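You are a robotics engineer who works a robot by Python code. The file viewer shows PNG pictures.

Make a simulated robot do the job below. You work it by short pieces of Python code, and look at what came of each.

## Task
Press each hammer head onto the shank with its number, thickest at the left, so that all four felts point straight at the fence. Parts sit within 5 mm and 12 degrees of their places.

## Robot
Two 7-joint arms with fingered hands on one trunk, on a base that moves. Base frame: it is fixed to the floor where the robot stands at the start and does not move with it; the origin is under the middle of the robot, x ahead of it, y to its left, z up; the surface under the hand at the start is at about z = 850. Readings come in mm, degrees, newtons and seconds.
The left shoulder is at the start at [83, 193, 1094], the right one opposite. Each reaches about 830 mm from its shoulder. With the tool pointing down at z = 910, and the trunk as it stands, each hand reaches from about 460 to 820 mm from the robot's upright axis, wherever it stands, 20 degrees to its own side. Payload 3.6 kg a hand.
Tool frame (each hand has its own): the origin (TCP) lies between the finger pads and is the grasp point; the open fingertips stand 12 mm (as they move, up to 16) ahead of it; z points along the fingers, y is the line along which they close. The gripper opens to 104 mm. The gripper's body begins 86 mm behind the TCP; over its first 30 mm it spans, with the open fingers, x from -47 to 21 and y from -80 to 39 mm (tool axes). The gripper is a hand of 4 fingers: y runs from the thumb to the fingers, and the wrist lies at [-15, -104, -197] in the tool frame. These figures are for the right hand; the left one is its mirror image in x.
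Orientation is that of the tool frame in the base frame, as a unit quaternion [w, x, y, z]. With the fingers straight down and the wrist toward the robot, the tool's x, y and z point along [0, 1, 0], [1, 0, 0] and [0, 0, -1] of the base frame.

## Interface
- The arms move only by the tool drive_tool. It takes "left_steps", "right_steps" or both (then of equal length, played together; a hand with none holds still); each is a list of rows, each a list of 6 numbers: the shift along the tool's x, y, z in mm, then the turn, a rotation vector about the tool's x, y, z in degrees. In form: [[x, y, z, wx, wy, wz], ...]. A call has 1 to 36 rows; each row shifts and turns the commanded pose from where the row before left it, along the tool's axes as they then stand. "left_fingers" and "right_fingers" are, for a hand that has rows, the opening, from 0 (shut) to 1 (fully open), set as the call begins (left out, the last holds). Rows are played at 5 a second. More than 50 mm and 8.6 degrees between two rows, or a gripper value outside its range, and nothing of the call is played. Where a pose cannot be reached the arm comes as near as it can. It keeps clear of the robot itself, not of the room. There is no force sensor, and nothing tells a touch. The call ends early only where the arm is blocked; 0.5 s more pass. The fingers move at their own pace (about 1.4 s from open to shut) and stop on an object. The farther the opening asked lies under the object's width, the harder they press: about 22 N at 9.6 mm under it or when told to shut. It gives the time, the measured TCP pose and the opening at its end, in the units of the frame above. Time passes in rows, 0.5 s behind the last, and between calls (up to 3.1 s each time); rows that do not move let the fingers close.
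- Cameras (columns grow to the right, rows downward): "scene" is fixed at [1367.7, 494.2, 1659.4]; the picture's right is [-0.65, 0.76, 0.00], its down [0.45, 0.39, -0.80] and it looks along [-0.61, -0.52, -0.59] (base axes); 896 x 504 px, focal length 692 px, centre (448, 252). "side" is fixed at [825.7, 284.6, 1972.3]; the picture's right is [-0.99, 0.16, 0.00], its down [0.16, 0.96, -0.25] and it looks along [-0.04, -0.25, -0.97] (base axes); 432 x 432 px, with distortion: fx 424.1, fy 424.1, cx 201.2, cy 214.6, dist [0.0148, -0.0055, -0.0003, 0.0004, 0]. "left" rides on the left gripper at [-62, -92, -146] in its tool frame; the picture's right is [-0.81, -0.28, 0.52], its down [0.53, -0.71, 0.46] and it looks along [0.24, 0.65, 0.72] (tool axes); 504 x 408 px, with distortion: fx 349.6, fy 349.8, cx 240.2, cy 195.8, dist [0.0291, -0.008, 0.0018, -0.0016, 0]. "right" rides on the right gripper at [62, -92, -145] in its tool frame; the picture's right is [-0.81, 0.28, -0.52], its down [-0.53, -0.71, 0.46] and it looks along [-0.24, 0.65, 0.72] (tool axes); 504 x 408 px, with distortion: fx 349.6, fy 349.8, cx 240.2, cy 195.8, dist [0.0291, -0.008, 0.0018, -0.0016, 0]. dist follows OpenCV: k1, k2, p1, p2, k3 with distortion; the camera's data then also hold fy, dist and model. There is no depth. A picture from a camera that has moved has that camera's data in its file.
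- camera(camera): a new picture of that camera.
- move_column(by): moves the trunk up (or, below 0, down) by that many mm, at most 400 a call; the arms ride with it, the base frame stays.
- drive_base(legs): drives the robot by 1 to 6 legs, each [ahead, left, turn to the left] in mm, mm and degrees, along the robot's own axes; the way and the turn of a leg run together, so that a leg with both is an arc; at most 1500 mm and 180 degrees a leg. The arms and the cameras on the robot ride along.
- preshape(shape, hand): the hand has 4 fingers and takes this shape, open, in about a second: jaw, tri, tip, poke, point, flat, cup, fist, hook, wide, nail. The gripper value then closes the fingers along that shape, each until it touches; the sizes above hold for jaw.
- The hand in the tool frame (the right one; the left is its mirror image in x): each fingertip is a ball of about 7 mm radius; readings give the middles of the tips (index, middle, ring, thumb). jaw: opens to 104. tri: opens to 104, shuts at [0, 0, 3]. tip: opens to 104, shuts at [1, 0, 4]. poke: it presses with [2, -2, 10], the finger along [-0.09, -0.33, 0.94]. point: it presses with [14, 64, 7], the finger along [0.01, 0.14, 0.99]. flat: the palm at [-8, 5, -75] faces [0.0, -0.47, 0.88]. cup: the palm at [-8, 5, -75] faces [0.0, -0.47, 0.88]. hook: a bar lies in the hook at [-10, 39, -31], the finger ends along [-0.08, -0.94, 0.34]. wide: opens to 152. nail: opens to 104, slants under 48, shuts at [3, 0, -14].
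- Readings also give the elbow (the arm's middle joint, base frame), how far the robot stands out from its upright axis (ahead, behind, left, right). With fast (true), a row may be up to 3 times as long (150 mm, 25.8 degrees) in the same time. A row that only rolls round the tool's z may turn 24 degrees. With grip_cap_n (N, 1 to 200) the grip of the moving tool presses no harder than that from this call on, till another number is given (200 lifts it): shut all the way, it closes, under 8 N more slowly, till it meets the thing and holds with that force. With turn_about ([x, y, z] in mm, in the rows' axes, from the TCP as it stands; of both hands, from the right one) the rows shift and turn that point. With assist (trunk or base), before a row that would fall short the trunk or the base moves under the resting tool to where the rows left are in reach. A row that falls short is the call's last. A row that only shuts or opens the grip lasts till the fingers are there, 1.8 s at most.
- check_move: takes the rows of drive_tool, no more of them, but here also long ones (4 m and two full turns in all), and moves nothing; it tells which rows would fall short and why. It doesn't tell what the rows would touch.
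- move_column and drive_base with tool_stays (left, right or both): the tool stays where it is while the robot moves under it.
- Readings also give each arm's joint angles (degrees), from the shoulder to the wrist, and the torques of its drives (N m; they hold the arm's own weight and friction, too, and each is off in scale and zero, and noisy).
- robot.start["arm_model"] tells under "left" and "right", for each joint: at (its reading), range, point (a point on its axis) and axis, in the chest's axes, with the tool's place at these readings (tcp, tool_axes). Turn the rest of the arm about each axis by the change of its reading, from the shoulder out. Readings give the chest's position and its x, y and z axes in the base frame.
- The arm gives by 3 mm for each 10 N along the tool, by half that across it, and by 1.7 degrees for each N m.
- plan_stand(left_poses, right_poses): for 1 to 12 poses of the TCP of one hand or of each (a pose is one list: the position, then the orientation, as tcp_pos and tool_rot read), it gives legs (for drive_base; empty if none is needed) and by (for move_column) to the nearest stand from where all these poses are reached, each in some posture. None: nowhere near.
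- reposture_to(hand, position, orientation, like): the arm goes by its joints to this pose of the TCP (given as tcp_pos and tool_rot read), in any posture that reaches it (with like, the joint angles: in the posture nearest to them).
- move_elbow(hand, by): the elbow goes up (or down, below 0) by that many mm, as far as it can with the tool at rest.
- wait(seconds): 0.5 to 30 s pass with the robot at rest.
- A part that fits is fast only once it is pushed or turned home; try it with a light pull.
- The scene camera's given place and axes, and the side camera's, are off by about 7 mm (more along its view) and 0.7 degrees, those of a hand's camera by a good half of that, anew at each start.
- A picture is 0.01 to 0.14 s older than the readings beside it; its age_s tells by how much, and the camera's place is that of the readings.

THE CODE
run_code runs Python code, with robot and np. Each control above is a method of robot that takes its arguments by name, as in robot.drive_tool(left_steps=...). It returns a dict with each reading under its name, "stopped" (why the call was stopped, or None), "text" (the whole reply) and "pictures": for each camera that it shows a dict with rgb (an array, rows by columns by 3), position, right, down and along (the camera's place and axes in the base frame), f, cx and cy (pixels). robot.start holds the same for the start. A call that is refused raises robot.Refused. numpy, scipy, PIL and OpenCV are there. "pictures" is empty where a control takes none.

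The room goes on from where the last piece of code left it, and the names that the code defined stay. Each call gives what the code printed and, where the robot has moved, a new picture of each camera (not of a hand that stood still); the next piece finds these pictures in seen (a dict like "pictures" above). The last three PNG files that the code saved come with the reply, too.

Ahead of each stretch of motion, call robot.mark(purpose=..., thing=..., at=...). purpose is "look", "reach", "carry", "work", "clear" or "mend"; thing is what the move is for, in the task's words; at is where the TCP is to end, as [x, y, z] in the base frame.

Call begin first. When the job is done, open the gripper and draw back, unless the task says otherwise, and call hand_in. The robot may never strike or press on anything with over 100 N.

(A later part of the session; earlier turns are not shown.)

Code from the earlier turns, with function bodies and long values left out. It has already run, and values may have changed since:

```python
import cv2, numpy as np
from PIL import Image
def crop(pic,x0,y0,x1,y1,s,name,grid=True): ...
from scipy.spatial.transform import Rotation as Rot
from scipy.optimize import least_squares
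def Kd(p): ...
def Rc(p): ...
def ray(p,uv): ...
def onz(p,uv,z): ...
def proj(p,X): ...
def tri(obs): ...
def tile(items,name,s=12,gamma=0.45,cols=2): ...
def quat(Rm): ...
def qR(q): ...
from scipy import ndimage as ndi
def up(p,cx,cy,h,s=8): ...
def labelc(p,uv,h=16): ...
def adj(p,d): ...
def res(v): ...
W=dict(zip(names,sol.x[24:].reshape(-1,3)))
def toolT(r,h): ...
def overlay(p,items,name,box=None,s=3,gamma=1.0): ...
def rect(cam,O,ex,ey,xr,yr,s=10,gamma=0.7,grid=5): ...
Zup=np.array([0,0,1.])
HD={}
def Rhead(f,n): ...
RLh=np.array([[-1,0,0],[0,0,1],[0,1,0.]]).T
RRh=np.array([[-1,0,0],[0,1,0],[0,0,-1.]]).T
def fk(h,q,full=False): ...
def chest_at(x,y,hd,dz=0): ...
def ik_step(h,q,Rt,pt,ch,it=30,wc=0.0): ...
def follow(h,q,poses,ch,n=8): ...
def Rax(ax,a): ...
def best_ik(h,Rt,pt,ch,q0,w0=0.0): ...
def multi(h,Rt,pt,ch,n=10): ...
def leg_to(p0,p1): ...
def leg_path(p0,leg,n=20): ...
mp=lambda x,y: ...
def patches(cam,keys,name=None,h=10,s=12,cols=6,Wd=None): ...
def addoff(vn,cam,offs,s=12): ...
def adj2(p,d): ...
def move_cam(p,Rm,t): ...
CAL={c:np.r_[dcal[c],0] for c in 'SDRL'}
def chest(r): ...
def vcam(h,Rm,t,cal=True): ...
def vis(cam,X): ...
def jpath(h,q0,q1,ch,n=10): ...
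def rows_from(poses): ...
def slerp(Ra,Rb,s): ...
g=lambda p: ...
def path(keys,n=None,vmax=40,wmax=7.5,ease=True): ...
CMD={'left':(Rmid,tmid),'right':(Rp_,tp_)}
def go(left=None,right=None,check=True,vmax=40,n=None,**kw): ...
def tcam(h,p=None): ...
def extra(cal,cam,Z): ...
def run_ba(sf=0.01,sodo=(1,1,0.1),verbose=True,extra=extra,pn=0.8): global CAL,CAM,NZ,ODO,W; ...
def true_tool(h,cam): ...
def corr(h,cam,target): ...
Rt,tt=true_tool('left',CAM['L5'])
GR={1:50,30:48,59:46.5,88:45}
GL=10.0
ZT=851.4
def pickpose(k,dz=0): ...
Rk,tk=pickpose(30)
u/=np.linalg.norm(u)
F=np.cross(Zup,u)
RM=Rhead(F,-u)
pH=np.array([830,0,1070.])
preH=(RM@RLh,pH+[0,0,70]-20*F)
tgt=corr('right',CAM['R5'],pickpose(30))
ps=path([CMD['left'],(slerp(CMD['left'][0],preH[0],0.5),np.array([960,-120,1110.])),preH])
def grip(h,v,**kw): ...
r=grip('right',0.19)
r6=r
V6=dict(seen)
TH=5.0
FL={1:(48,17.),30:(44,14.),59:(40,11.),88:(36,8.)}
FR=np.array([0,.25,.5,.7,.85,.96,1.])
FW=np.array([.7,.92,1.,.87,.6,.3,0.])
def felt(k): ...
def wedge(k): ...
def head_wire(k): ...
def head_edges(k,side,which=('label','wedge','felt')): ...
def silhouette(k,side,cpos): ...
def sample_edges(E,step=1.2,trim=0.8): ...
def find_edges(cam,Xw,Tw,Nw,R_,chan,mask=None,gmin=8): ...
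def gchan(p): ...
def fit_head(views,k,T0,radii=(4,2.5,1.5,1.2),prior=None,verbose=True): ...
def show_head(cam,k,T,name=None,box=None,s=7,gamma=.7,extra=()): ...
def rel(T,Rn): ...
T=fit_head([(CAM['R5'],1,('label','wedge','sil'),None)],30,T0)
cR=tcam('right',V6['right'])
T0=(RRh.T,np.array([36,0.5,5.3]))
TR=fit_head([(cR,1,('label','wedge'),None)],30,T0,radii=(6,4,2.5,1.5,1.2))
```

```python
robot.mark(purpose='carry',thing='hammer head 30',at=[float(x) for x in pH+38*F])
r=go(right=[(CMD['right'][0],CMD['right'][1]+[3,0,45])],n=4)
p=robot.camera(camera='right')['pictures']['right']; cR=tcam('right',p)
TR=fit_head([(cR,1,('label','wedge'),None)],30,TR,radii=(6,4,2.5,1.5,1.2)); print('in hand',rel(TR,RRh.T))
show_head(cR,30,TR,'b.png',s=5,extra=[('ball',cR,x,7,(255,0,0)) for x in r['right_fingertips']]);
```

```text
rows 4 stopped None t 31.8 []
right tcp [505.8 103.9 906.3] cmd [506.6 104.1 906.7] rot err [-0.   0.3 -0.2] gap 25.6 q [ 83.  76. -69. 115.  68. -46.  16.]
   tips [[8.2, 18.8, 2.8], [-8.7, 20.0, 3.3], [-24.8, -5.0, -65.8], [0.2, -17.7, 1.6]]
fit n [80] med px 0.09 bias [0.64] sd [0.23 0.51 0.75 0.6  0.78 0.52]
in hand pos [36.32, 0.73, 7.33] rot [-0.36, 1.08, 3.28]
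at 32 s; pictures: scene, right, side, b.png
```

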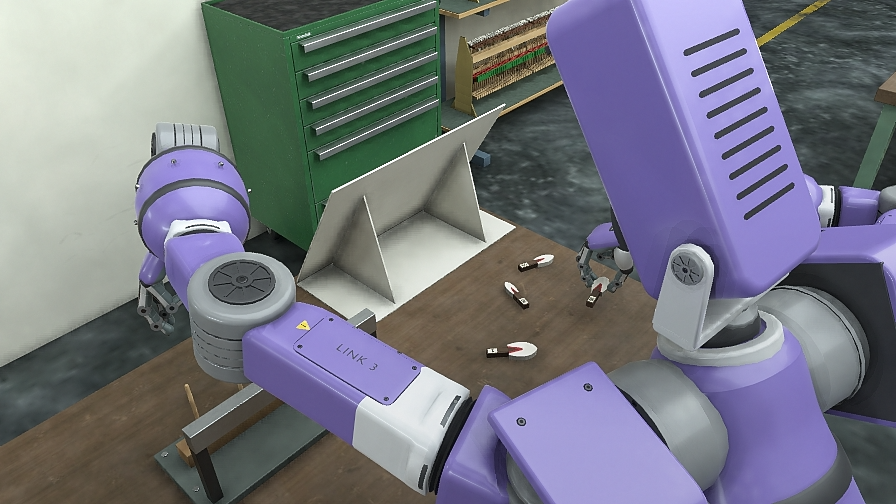

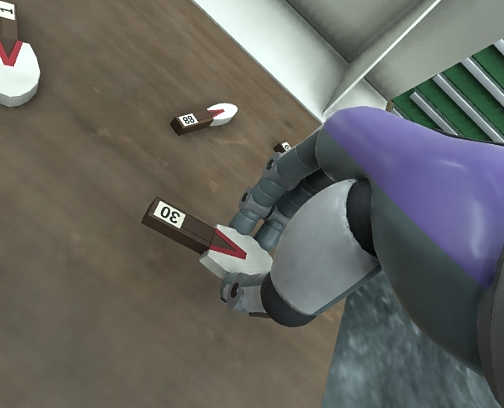

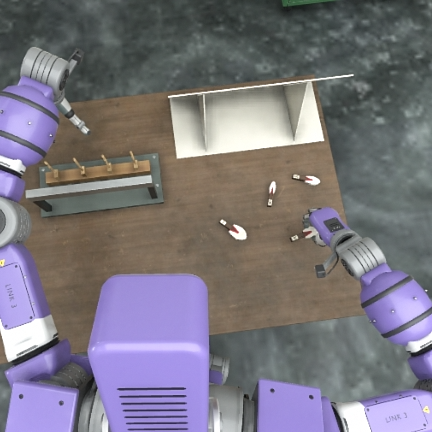

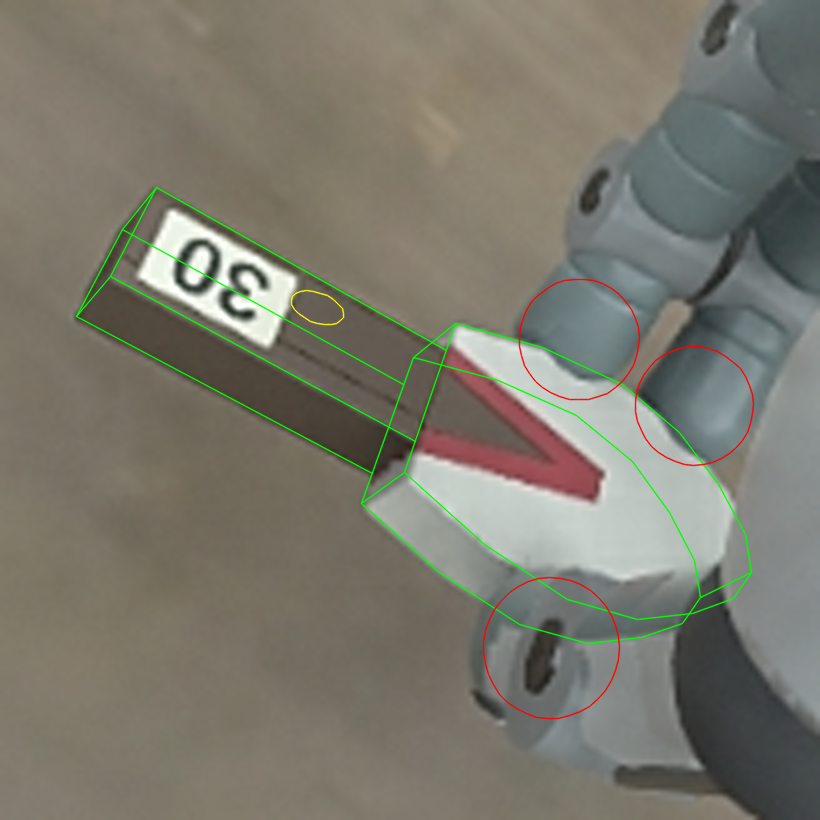

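```python
def hand_spheres(h,gap):
    g=gap/2+7; S_=[]
    def chain(pts,n=4):
        for (a,ra),(b,rb) in zip(pts[:-1],pts[1:]):
            for s in np.linspace(0,1,n+1): S_.append(np.r_[np.array(a)*(1-s)+np.array(b)*s,ra*(1-s)+rb*s])
    for x in (8.5,-8.5): chain([((x,g,4),7),((x,g+10,-13),8.5),((x*.9,33+g*.42,-40),9.5),((x*.7,27,-82),12)])
    chain([((-25,-6,-60),8),((-27,15,-38),9),((-28,38,-48),10),((-28,25,-85),12)])
    chain([((0,-g,2),7),((0,-g-10,-15),10),((1,-30-g*.45,-50),12),((0,-45,-90),20)])
    chain([((-10,5,-90),32),((-12,-40,-125),38),((-15,-80,-165),48),((-15,-104,-197),55)])
    chain([((66,-100,-152),26),((10,-100,-170),15)])
    S_=np.array(S_)
    if h=='left': S_[:,0]*=-1
    return S_
def wsph(h,T,gap):
    s=hand_spheres(h,gap); return s[:,:3]@T[0].T+T[1],s[:,3]
def hh(TL,gl,TRr,gr):
    a,ra=wsph('left',TL,gl);b,rb=wsph('right',TRr,gr); D_=np.linalg.norm(a[:,None]-b[None],axis=2)-ra[:,None]-rb[None]; return D_.min()
def boxd(Xs,c,Rb,hs): return np.linalg.norm(np.maximum(np.abs((Xs-c)@Rb)-hs,0),axis=1)
def env(h,T,gap):
    a,ra=wsph(h,T,gap); Rj=np.stack([u,F,Zup],1)
    d={'table':(a[:,2]-ra-ZT).min(),'fence':(boxd(a,(W['f--']+W['f++'])/2-[0,0,15],Rj,np.array([150,10,15]))-ra).min(),
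       'easel':(boxd(a,np.array([602,-262,985.]),Rj,np.array([211,100,133]))-ra).min(),
       'shanks':min((boxd(a,W['s%d'%i]-[0,0,50],Rj,np.array([3,3,50]))-ra).min() for i in (1,2,3,4))}
    return d
def clear(psL,gl,psR,gr):
    print('hand-hand',[round(hh(a,gl,b,gr)) for a,b in zip(psL,psR)])
    for h,ps,g in (('left',psL,gl),('right',psR,gr)):
        ds=[env(h,T,g) for T in ps]; print(h,{k:round(min(d[k] for d in ds)) for k in ds[0]})
def tool_for(Thead,Tin): Rm=Thead[0]@Tin[0].T; return Rm,Thead[1]-Rm@Tin[1]
HR=tool_for((RM,pH),TR); print(HR[1])
keysR=[(slerp(CMD['right'][0],HR[0],0.45),np.array([640,90,1010.])),HR]
keysL=[(slerp(CMD['left'][0],preH[0],0.5),np.array([975,-120,1110.])),preH]
pl=path([CMD['left']]+keysL); pr=path([CMD['right']]+keysR,n=len(pl)-1); print(len(pl))
clear(pl,50,pr,26)
HL=(RM@RLh,pH+(GL-12)*F+[0,0,4.5])
print('final',[round(hh((HL[0],HL[1]+(preH[1]-HL[1])*s),32,HR,26),1) for s in (1,.7,.5,.3,.15,0)],hh(HL,10,HR,26),hh(HL,10,HR,46))
print(robot.check_move(left_steps=rows_from(pl+[HL]),right_steps=rows_from(pr+[HR]))['text'])
```

```text
[ 823.4   36.4 1072.8]
23
hand-hand [566, 556, 538, 497, 458, 422, 388, 359, 333, 312, 296, 284, 276, 271, 262, 228, 194, 159, 124, 91, 60, 42, 35]
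left {'table': 179, 'fence': 98, 'easel': 85, 'shanks': 69}
right {'table': 45, 'fence': 112, 'easel': 116, 'shanks': 205}
final [np.float64(37.6), np.float64(24.6), np.float64(18.5), np.float64(13.2), np.float64(9.9), np.float64(6.9)] 7.580226277003227 6.510390106732412
every row is in reach
left fingertips at the last pose, as now bent (base frame): [[772.0, 9.0, 1071.0], [771.0, -9.0, 1070.0], [836.0, -28.0, 1129.0], [890.0, -5.0, 1072.0]]
right fingertips at the last pose, as now bent (base frame): [[826.0, 28.0, 1053.0], [826.0, 46.0, 1054.0], [758.0, 62.0, 1080.0], [825.0, 35.0, 1090.0]]
at 32 s; pictures: scene, side
```

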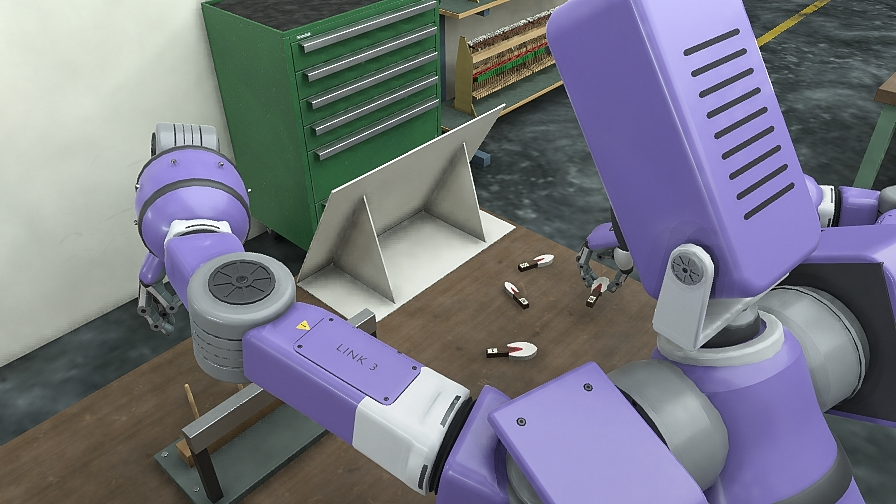

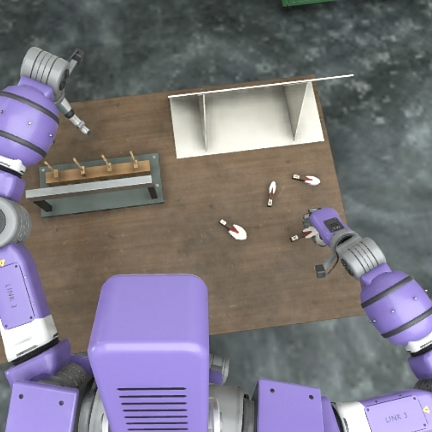

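```python
preH=(HL[0],HL[1]+[0,0,36]-10*F)
keysL=[(slerp(CMD['left'][0],preH[0],0.5),np.array([975,-120,1115.])),preH]
pl=path([CMD['left']]+keysL); pr=path([CMD['right']]+keysR,n=len(pl)-1); clear(pl,40,pr,26)
r=go(left=keysL,right=keysR,left_fingers=0.3)
```

```text
hand-hand [570, 560, 539, 499, 461, 425, 392, 362, 336, 315, 298, 285, 276, 270, 259, 224, 190, 153, 116, 81, 47, 27, 19]
left {'table': 181, 'fence': 98, 'easel': 85, 'shanks': 68}
right {'table': 45, 'fence': 112, 'easel': 116, 'shanks': 205}
rows 22 stopped None t 36.6 []
left tcp [ 829.8  -12.4 1111.6] cmd [ 829.5  -12.  1110.5] rot err [-0.2  0.   0.3] gap 32.4 q [122.  44. -78.  99. 108. -70. -17.]
   tips [[-8.7, 22.5, 3.5], [9.4, 23.0, 4.7], [24.6, -6.9, -55.3], [0.9, -24.0, 3.3]]
right tcp [ 824.3   36.7 1073.2] cmd [ 823.4   36.4 1072.8] rot err [-0.1 -0.1  0.1] gap 24.8 q [ 94.  36. -63.  97. 117. -74. 128.]
   tips [[9.2, 18.3, 3.0], [-8.7, 19.3, 4.1], [-24.8, -5.0, -65.8], [-0.2, -18.4, 1.8]]
at 37 s; pictures: scene, right, left, side
```

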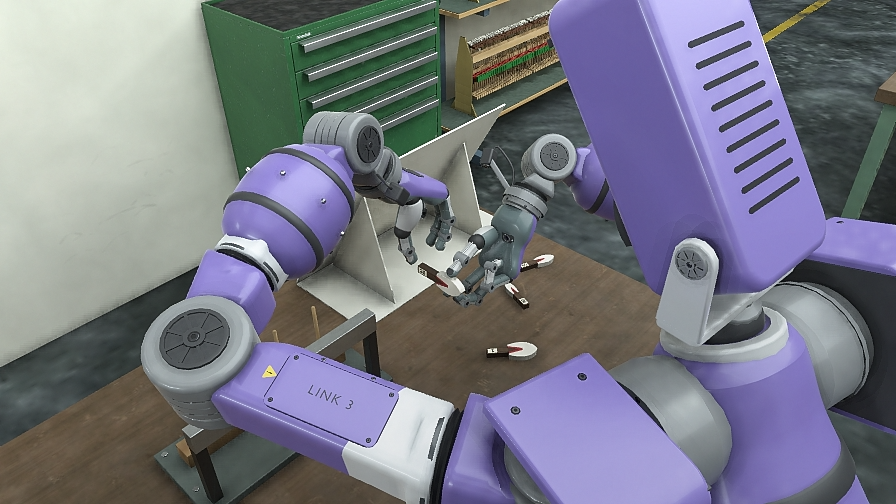

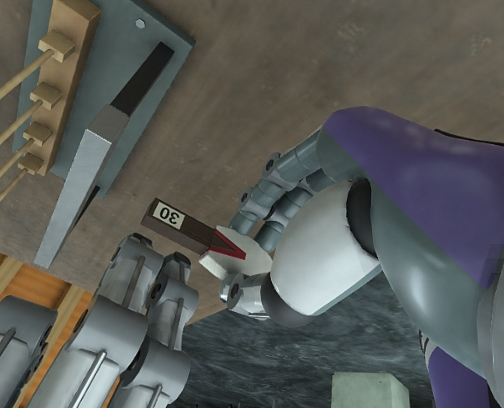

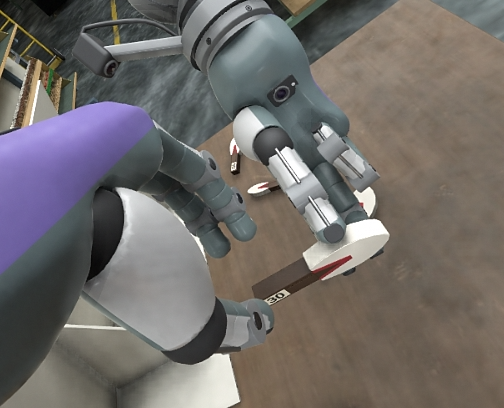

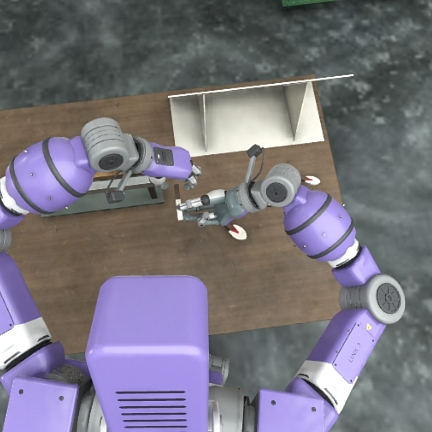

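```python
V7=dict(seen); r7=r
def inv(T): return T[0].T,-T[0].T@T[1]
def mul(A,B): return A[0]@B[0],A[0]@B[1]+A[1]
_head_edges=head_edges
def head_edges(k,side,which=('label','wedge','felt')):
    E=_head_edges(k,side,which); n=side*TH; A=np.array
    if 'mold' in which:   # dark moulding against a brighter background
        E.append((A([-22,-6,-n]),A([13,-6,-n]),A([0,0,-side*1.]),'mold'))
        E.append((A([-4,6,n]),A([13,6,n]),A([0,1.,0]),'mold'))
    if 'tail' in which: E.append((A([-22,-6,-n]),A([-22,-6,n]),A([-1.,0,0]),'tail'))
    if 'base' in which:   # felt shoulder against the dark moulding
        w=FL[k][1]*.7
        E.append((A([14,-max(w,6),-n]),A([14,-max(w,6),n]),A([1.,0,0]),'base'))
    return E
cR=tcam('right',V7['right']); TR=fit_head([(cR,1,('label','wedge'),None)],30,TR); print('in right',rel(TR,RRh.T))
cL=tcam('left',V7['left']); TLp=mul(inv(CMD['left']),mul(CMD['right'],TR)); print('pred in left',rel(TLp,RLh.T))
a=show_head(cL,30,TLp,None,(235,195,405,325),6)
TL=fit_head([(cL,-1,('label','wedge','sil','mold','tail','base'),None)],30,TLp,radii=(6,4,2.5,1.5,1.2)); print('fit in left',rel(TL,RLh.T))
b=show_head(cL,30,TL,None,(235,195,405,325),6)
for cam,X,e,nrm,tg in fit_head.data:
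    for q in e: cv2.circle(b,(int((q[0]-235+.5)*6),int((q[1]-195+.5)*6)),2,(255,0,255),-1)
Image.fromarray(a).save('a.png');Image.fromarray(b).save('b.png')
```

```text
fit n [81] med px 0.08 bias [0.63] sd [0.23 0.5  0.72 0.58 0.73 0.49]
in right pos [36.45, 0.12, 7.41] rot [-0.8, 1.29, 3.86]
pred in left pos [-11.84, -0.09, 39.9] rot [-0.44, 0.22, 0.58]
fit n [189] med px 0.13 bias [0.18] sd [0.05 0.28 0.13 0.17 0.16 0.34]
fit in left pos [-11.77, 0.34, 36.7] rot [-0.91, -0.45, 1.92]
at 37 s; pictures: a.png, b.png
```

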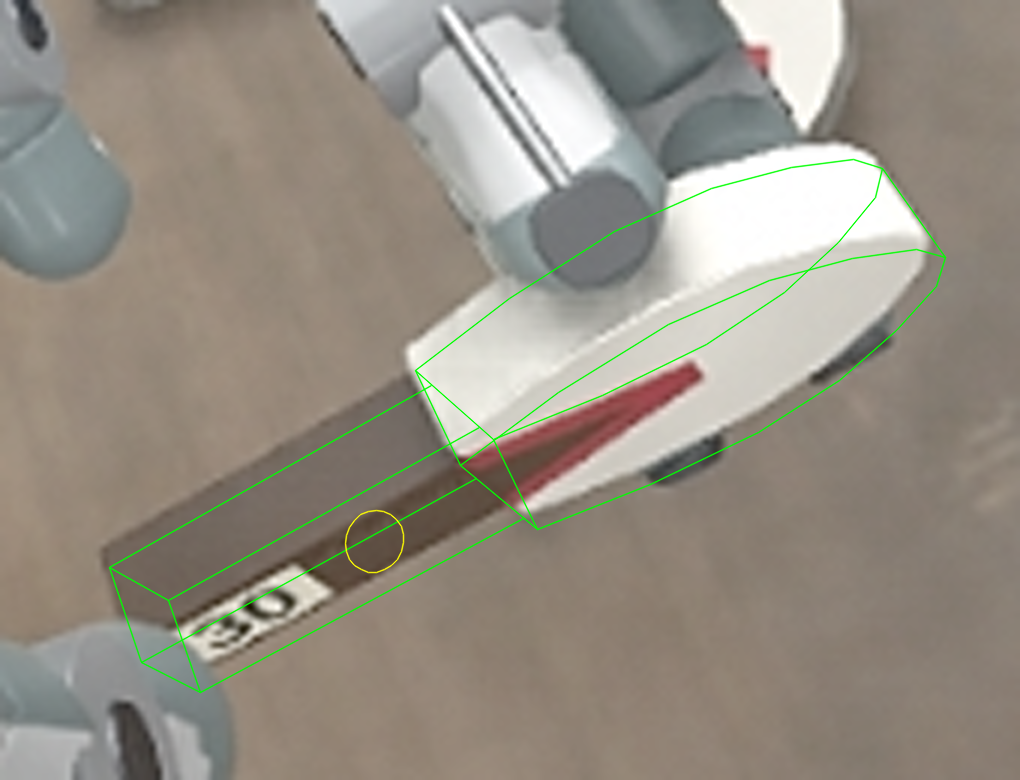

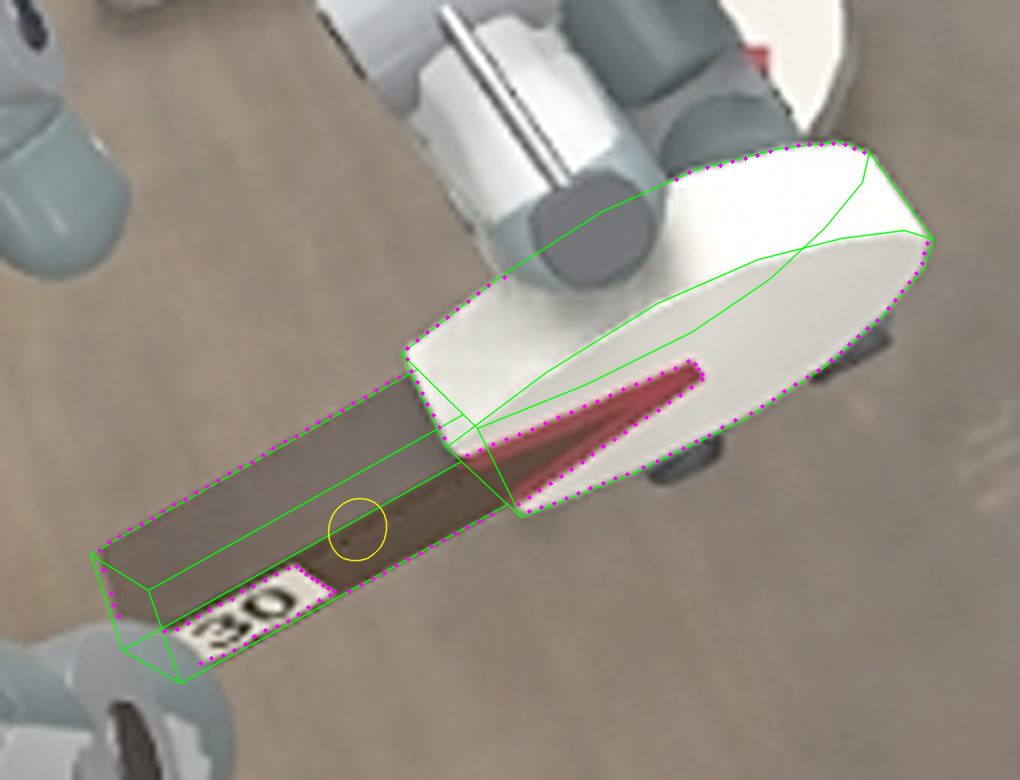

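```python
GOAL=np.array([-2.0,0,4.3])
d=TL[1]-GOAL+[0,-0.2,0.5]; tgt=(CMD['left'][0],CMD['left'][1]+CMD['left'][0]@d); print(d,hh(tgt,32,CMD['right'],26))
robot.mark(purpose='reach',thing='hammer head 30',at=[float(x) for x in tgt[1]])
r=go(left=[tgt],n=4)
def shot(h): return robot.camera(camera=h)['pictures'][h]
pl_,pr_=shot('left'),shot('right'); cL=tcam('left',pl_)
TL2=fit_head([(cL,-1,('wedge','sil','base'),None)],30,(TL[0],TL[1]-d),radii=(6,4,2.5,1.5,1.2)); print('fit in left',rel(TL2,RLh.T))
show_head(cL,30,TL2,'a.png',(190,160,400,320),5,extra=[('ball',cL,x,7,(255,0,0)) for x in r['left_fingertips']]);
```

```text
[-9.8  0.1 32.9] 7.318983039087307
rows 4 stopped None t 37.8 []
left tcp [ 829.5   -2.2 1076.3] cmd [ 829.8   -2.2 1077.6] rot err [-0.2  0.   0.1] gap 32.4 q [118.  45. -79. 104. 104. -66. -16.]
   tips [[-8.7, 22.5, 3.5], [9.4, 23.0, 4.7], [24.6, -6.9, -55.3], [0.9, -24.0, 3.3]]
fit n [112] med px 0.14 bias [0.21] sd [0.07 0.8  0.44 0.22 0.44 0.89]
fit in left pos [-2.54, 1.2, 5.96] rot [-1.29, -0.44, -0.2]
at 38 s; pictures: scene, left, side, a.png
```

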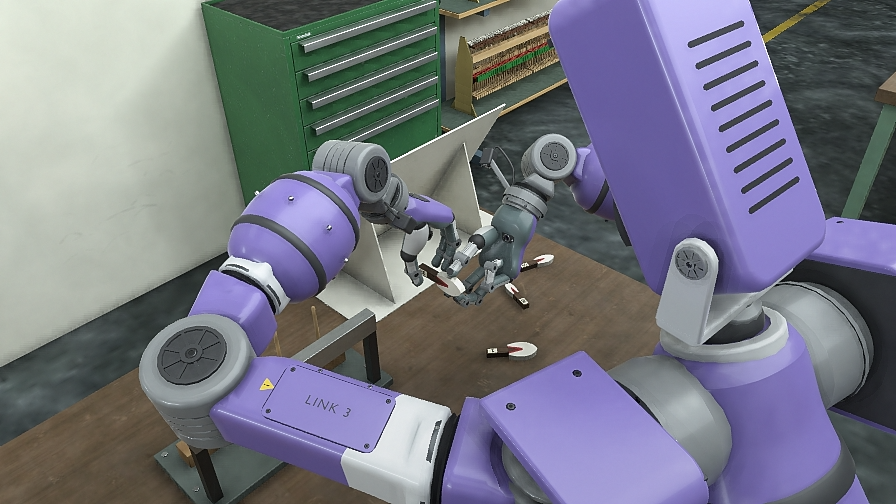

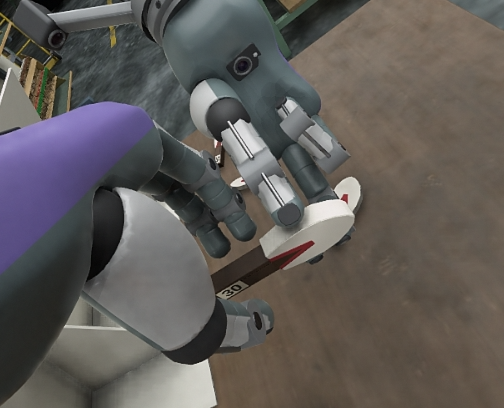

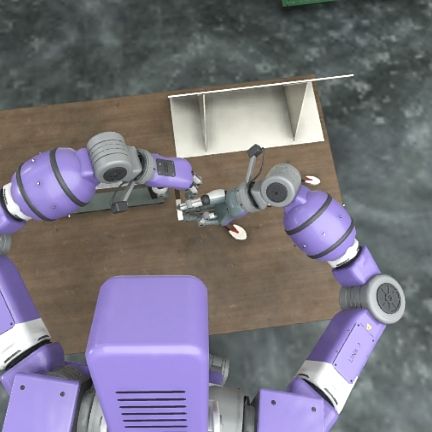

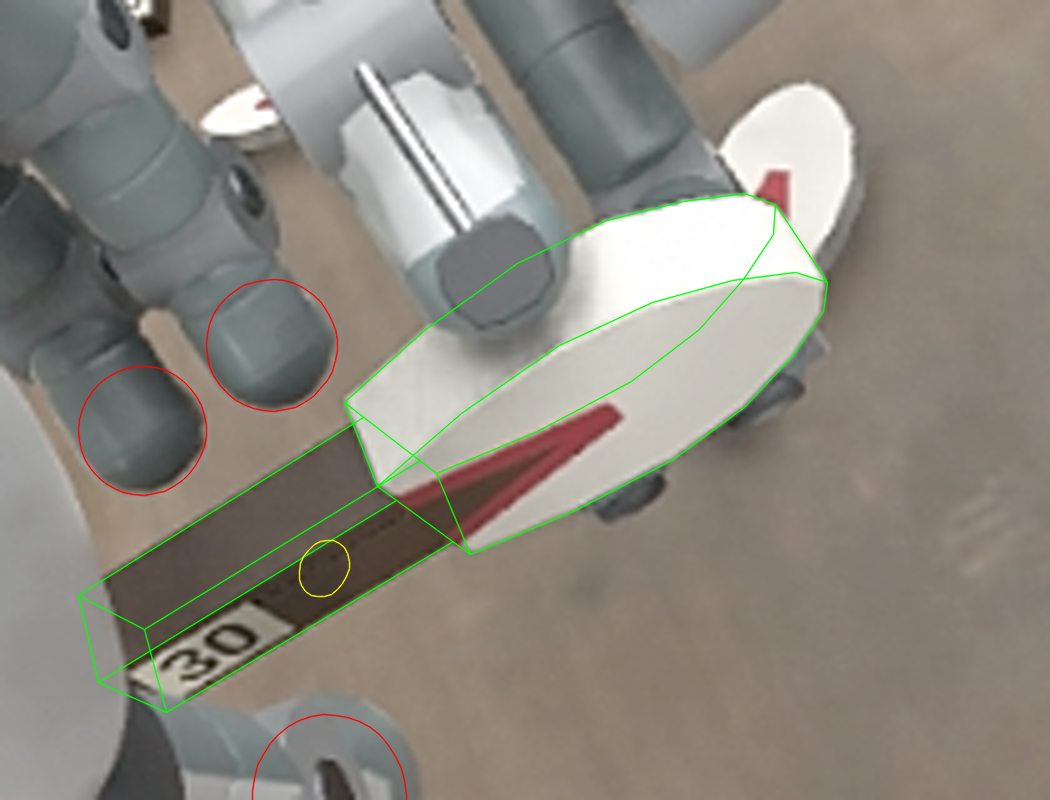

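```python
mk=np.ones((408,504),np.uint8); mk[:,:222]=0
TL2=fit_head([(cL,-1,('label','wedge','sil','mold','base'),mk)],30,TL2); print('fit in left',rel(TL2,RLh.T))
r=grip('left',0.0)
pl_,pr_=shot('left'),shot('right'); cL=tcam('left',pl_); V8={'left':pl_,'right':pr_}; r8=r
TL3=fit_head([(cL,-1,('wedge','sil','mold','base'),mk)],30,TL2); print('fit in left',rel(TL3,RLh.T))
show_head(cL,30,TL3,'a.png',(190,160,400,330),5,extra=[('ball',cL,x,7,(255,0,0)) for x in r['left_fingertips']]);
crop(pr_,90,150,310,340,5,'b.png')
```

```text
fit n [174] med px 0.14 bias [0.22] sd [0.06 0.22 0.13 0.17 0.2  0.36]
fit in left pos [-2.62, 0.61, 4.77] rot [-0.78, -0.88, 0.86]
left grip t 39.7 gap 6.3 tips [[-7.7, 8.7, 4.8], [10.8, 7.9, 4.6], [25.2, -6.7, -59.0], [-0.7, -11.1, 2.0]] tcp [829.3, -1.9, 1076.4] None
fit n [136] med px 0.15 bias [0.19] sd [0.06 0.45 0.28 0.2  0.31 0.52]
fit in left pos [-2.54, -0.99, 5.29] rot [-1.99, -3.41, 0.59]
at 40 s; pictures: scene, left, side, a.png, b.png
```

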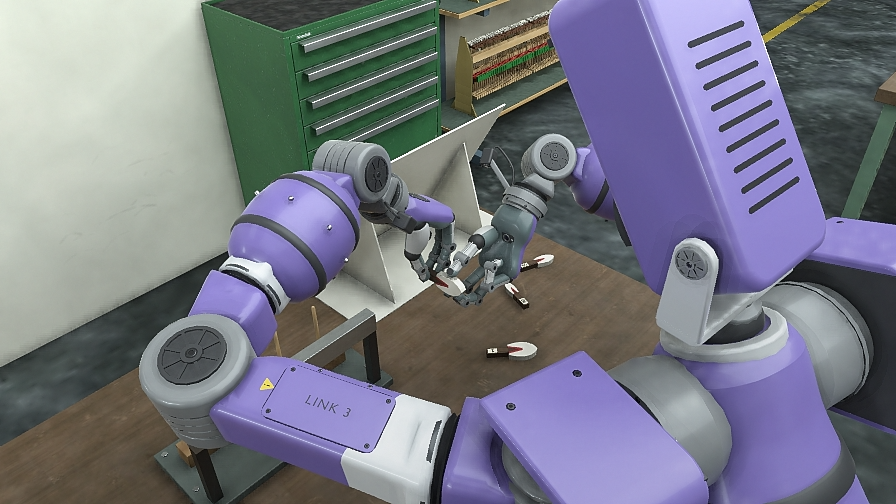

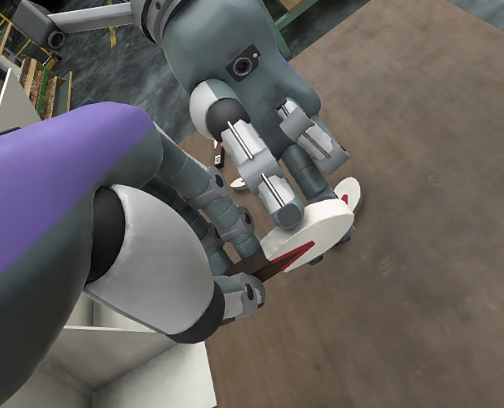

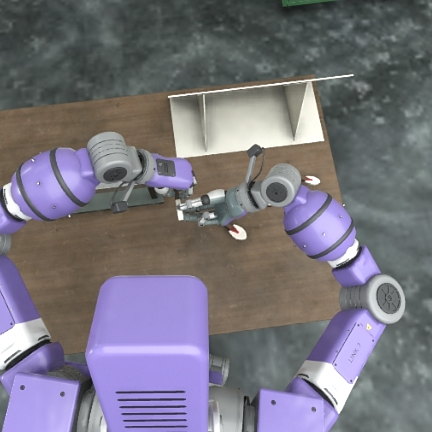

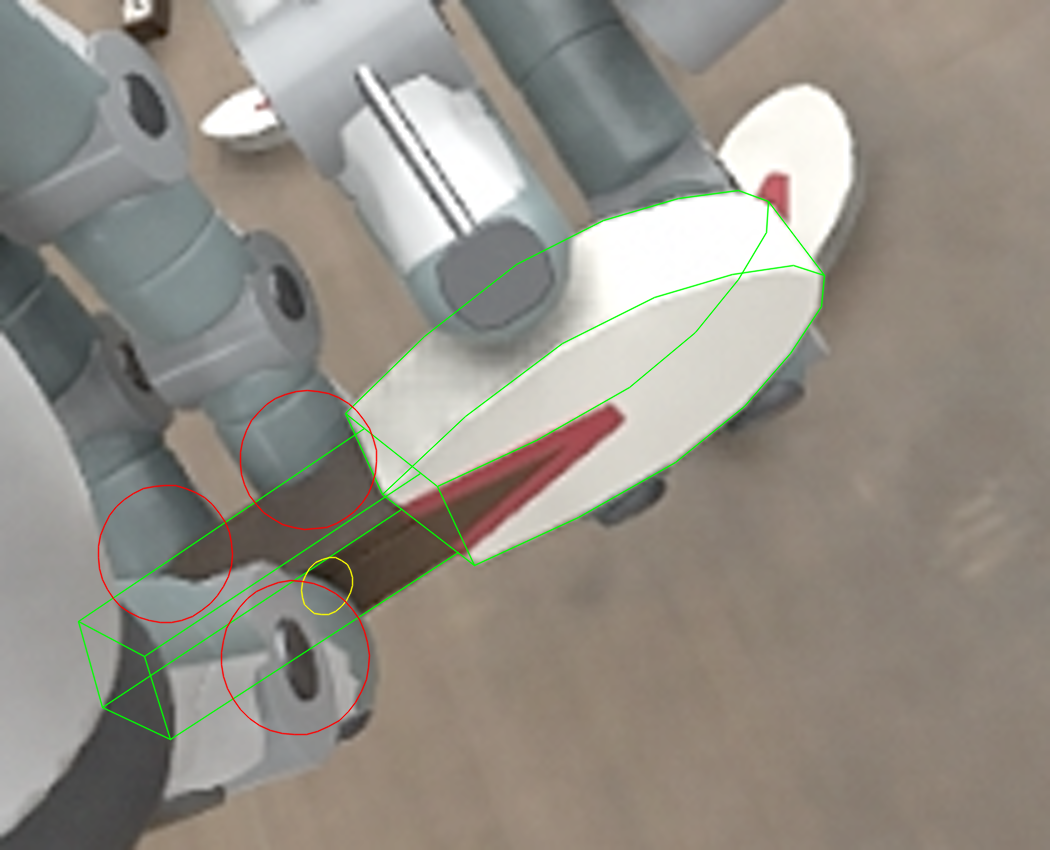

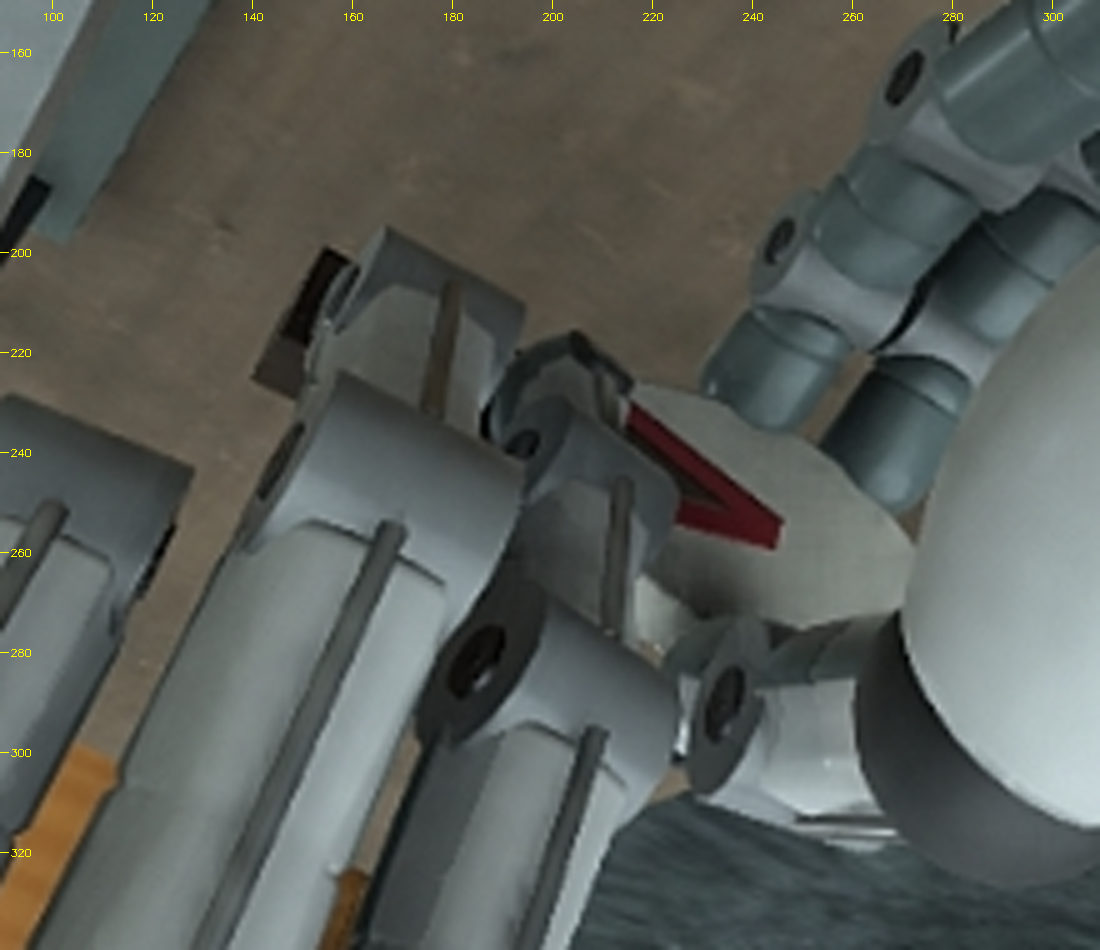

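```python
def go2(left=None,right=None,dl=0,dr=0,gl=10,gr=46,run=True,**kw):
    """both hands, each at its own pace, with start delays in rows"""
    ps={}
    for h,k,d in (('left',left,dl),('right',right,dr)):
        ps[h]=[CMD[h]]*d+(path([CMD[h]]+k) if k else [CMD[h]])
    m=max(len(p) for p in ps.values())
    for h in ps: ps[h]=ps[h]+[ps[h][-1]]*(m-len(ps[h]))
    clear(ps['left'],gl,ps['right'],gr)
    rows={h+'_steps':rows_from(p) for h,p in ps.items()}
    c=robot.check_move(**rows)['text']
    if 'fall short' in c or not run: print('NOT MOVED:',c); return None
    rr=robot.drive_tool(**rows,**kw)
    print('rows',m-1,'stopped',rr['stopped'],'t',rr['time'],[l for l in rr['text'].split('\n') if 'short' in l or 'block' in l])
    for h in ps:
        CMD[h]=ps[h][-1]
        Rm,t=toolT(rr,h); print(h,'tcp',t,'cmd',CMD[h][1],'rot err',np.degrees(Rot.from_matrix(Rm@CMD[h][0].T).as_rotvec()),'gap',rr[h+'_finger_gap'],'q',np.array(rr[h+'_joint angles']).round())
        print('   tips',rr[h+'_fingertips'])
    return rr
SH={1:'s1',30:'s2',59:'s3',88:'s4'}
def seat(k,up_): return RM,W[SH[k]]+[0,0,6+up_]    # head pose with the bore's mouth up_ mm above the shank's tip
hov=tool_for(seat(30,22),TL3)
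kl=[(slerp(CMD['left'][0],hov[0],0.8),hov[1]+[-25,18,36]),hov]
back=(CMD['right'][0],CMD['right'][1]-40*u+8*F)
pp=pickpose(1,50)
kr=[back,(slerp(back[0],pp[0],0.6),np.array([715,62,1000.])),pp]
go2(kl,kr,dl=4,dr=2,run=False)
```

```text
hand-hand [7, 7, 7, 14, 25, 54, 99, 141, 178, 212, 244, 271, 282, 277, 267, 260, 254, 250, 247, 246, 248, 249]
left {'table': 164, 'fence': 59, 'easel': 69, 'shanks': 25}
right {'table': 50, 'fence': 108, 'easel': 116, 'shanks': 203}
NOT MOVED: every row is in reach
left fingertips at the last pose, as now bent (base frame): [[985.0, -149.0, 1022.0], [984.0, -169.0, 1022.0], [1000.0, -185.0, 1085.0], [1005.0, -160.0, 1023.0]]
right fingertips at the last pose, as now bent (base frame): [[677.0, 46.0, 908.0], [665.0, 58.0, 909.0], [672.0, 88.0, 978.0], [698.0, 78.0, 909.0]]
at 40 s; pictures: scene, side
```

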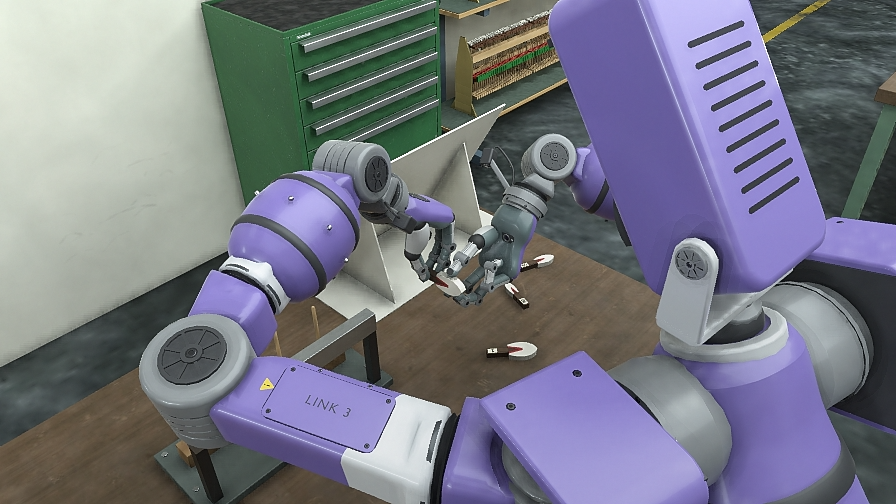

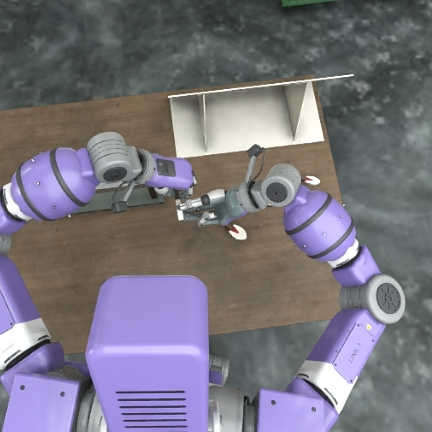

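```python
robot.mark(purpose='carry',thing='hammer head 30',at=[float(x) for x in tool_for(seat(30,-9),TL3)[1]])
r=go2(kl,kr,dl=4,dr=2,right_fingers=0.52)
```

```text
hand-hand [7, 7, 7, 14, 25, 54, 99, 141, 178, 212, 244, 271, 282, 277, 267, 260, 254, 250, 247, 246, 248, 249]
left {'table': 164, 'fence': 59, 'easel': 69, 'shanks': 25}
right {'table': 50, 'fence': 108, 'easel': 116, 'shanks': 203}
rows 21 stopped None t 45.3 []
left tcp [ 992.6 -158.4 1025.7] cmd [ 993.8 -159.  1025.7] rot err [-0.   0.1  0.3] gap 5.1 q [112.  50. -76.  62. 118. -82. -65.]
   tips [[-7.7, 8.7, 4.8], [7.0, 7.9, 4.4], [25.3, -3.6, -65.9], [-0.8, -11.4, 2.5]]
right tcp [686.   67.6 911.8] cmd [685.3  65.7 911.7] rot err [ 0.1 -0.2  0.2] gap 53.4 q [ 107.   35.  -97.  123.   43. -101.  114.]
   tips [[7.7, 34.1, 4.2], [-9.5, 33.8, 4.7], [-25.3, -7.2, -55.2], [0.0, -34.8, 3.2]]
at 45 s; pictures: scene, right, left, side
```

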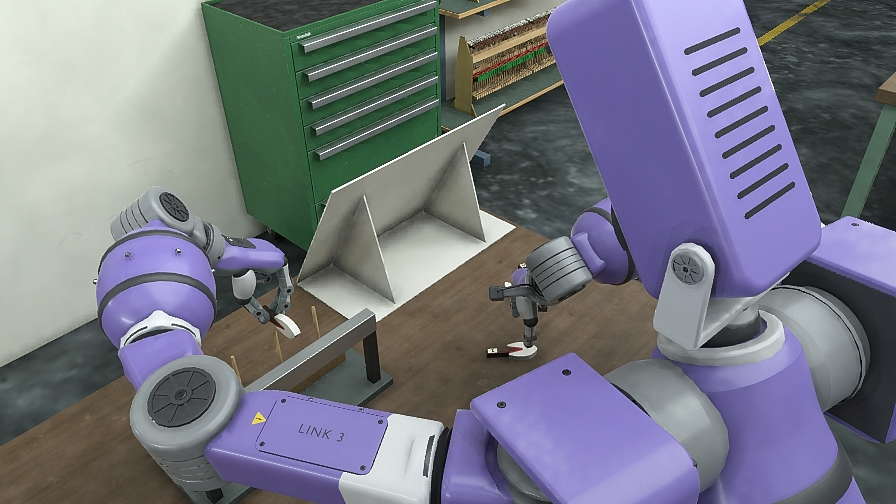

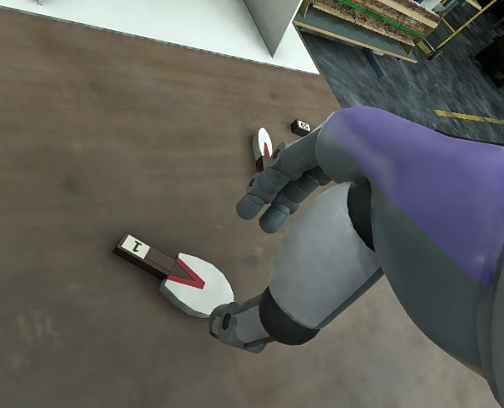

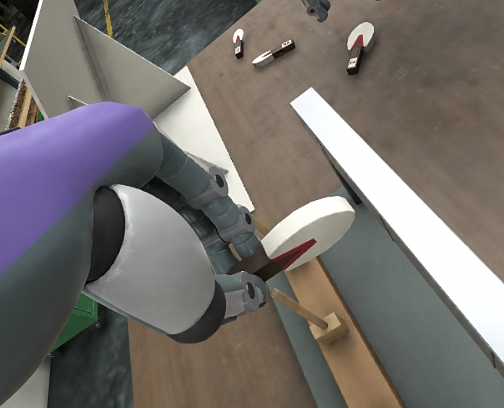

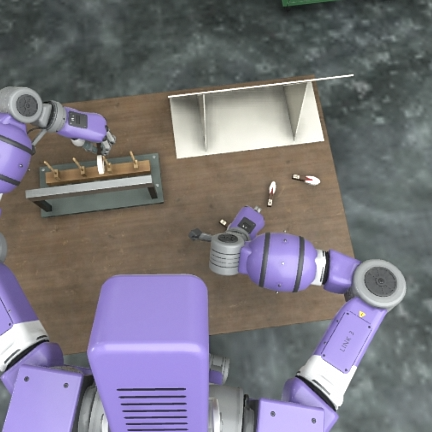

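```python
V9=dict(seen); r9=r
cL=tcam('left',V9['left'])
mk=np.ones((408,504),np.uint8); cv2.fillPoly(mk,[np.array([(0,0),(222,150),(222,272),(250,268),(268,280),(272,300),(240,330),(0,408)])],0)
TL4=fit_head([(cL,-1,('wedge','sil','mold','base'),mk)],30,TL3); print('fit in left',rel(TL4,RLh.T))
im=show_head(cL,30,TL4,None,(210,180,380,360),6)
for cam,X,e,nrm,tg in fit_head.data:
    for q in e: cv2.circle(im,(int((q[0]-210+.5)*6),int((q[1]-180+.5)*6)),2,(255,0,255),-1)
Image.fromarray(im).save('a.png')
L9=adj2(V9['left'],CAL['L']); R9=adj2(V9['right'],CAL['R'])
print('pred tip',proj(L9,W['s2']))
ims=[]
for cam in (L9,R9,CAM['S']):
    f=HD[88]['f'];h=np.cross(Zup,f)
    ims.append(rect(cam,W['l88']+6*h,f,Zup,(-15,45),(-18,8),14,gamma=0.45))
Image.fromarray(np.vstack(ims)).save('b.png')
crop(V9['scene'],250,290,330,370,12,'c.png')
```

```text
fit n [137] med px 0.14 bias [0.19] sd [0.06 0.46 0.3  0.2  0.32 0.52]
fit in left pos [-3.57, -1.22, 5.19] rot [-2.73, -4.23, -0.03]
pred tip [272.6 293.7]
at 45 s; pictures: a.png, b.png, c.png
```

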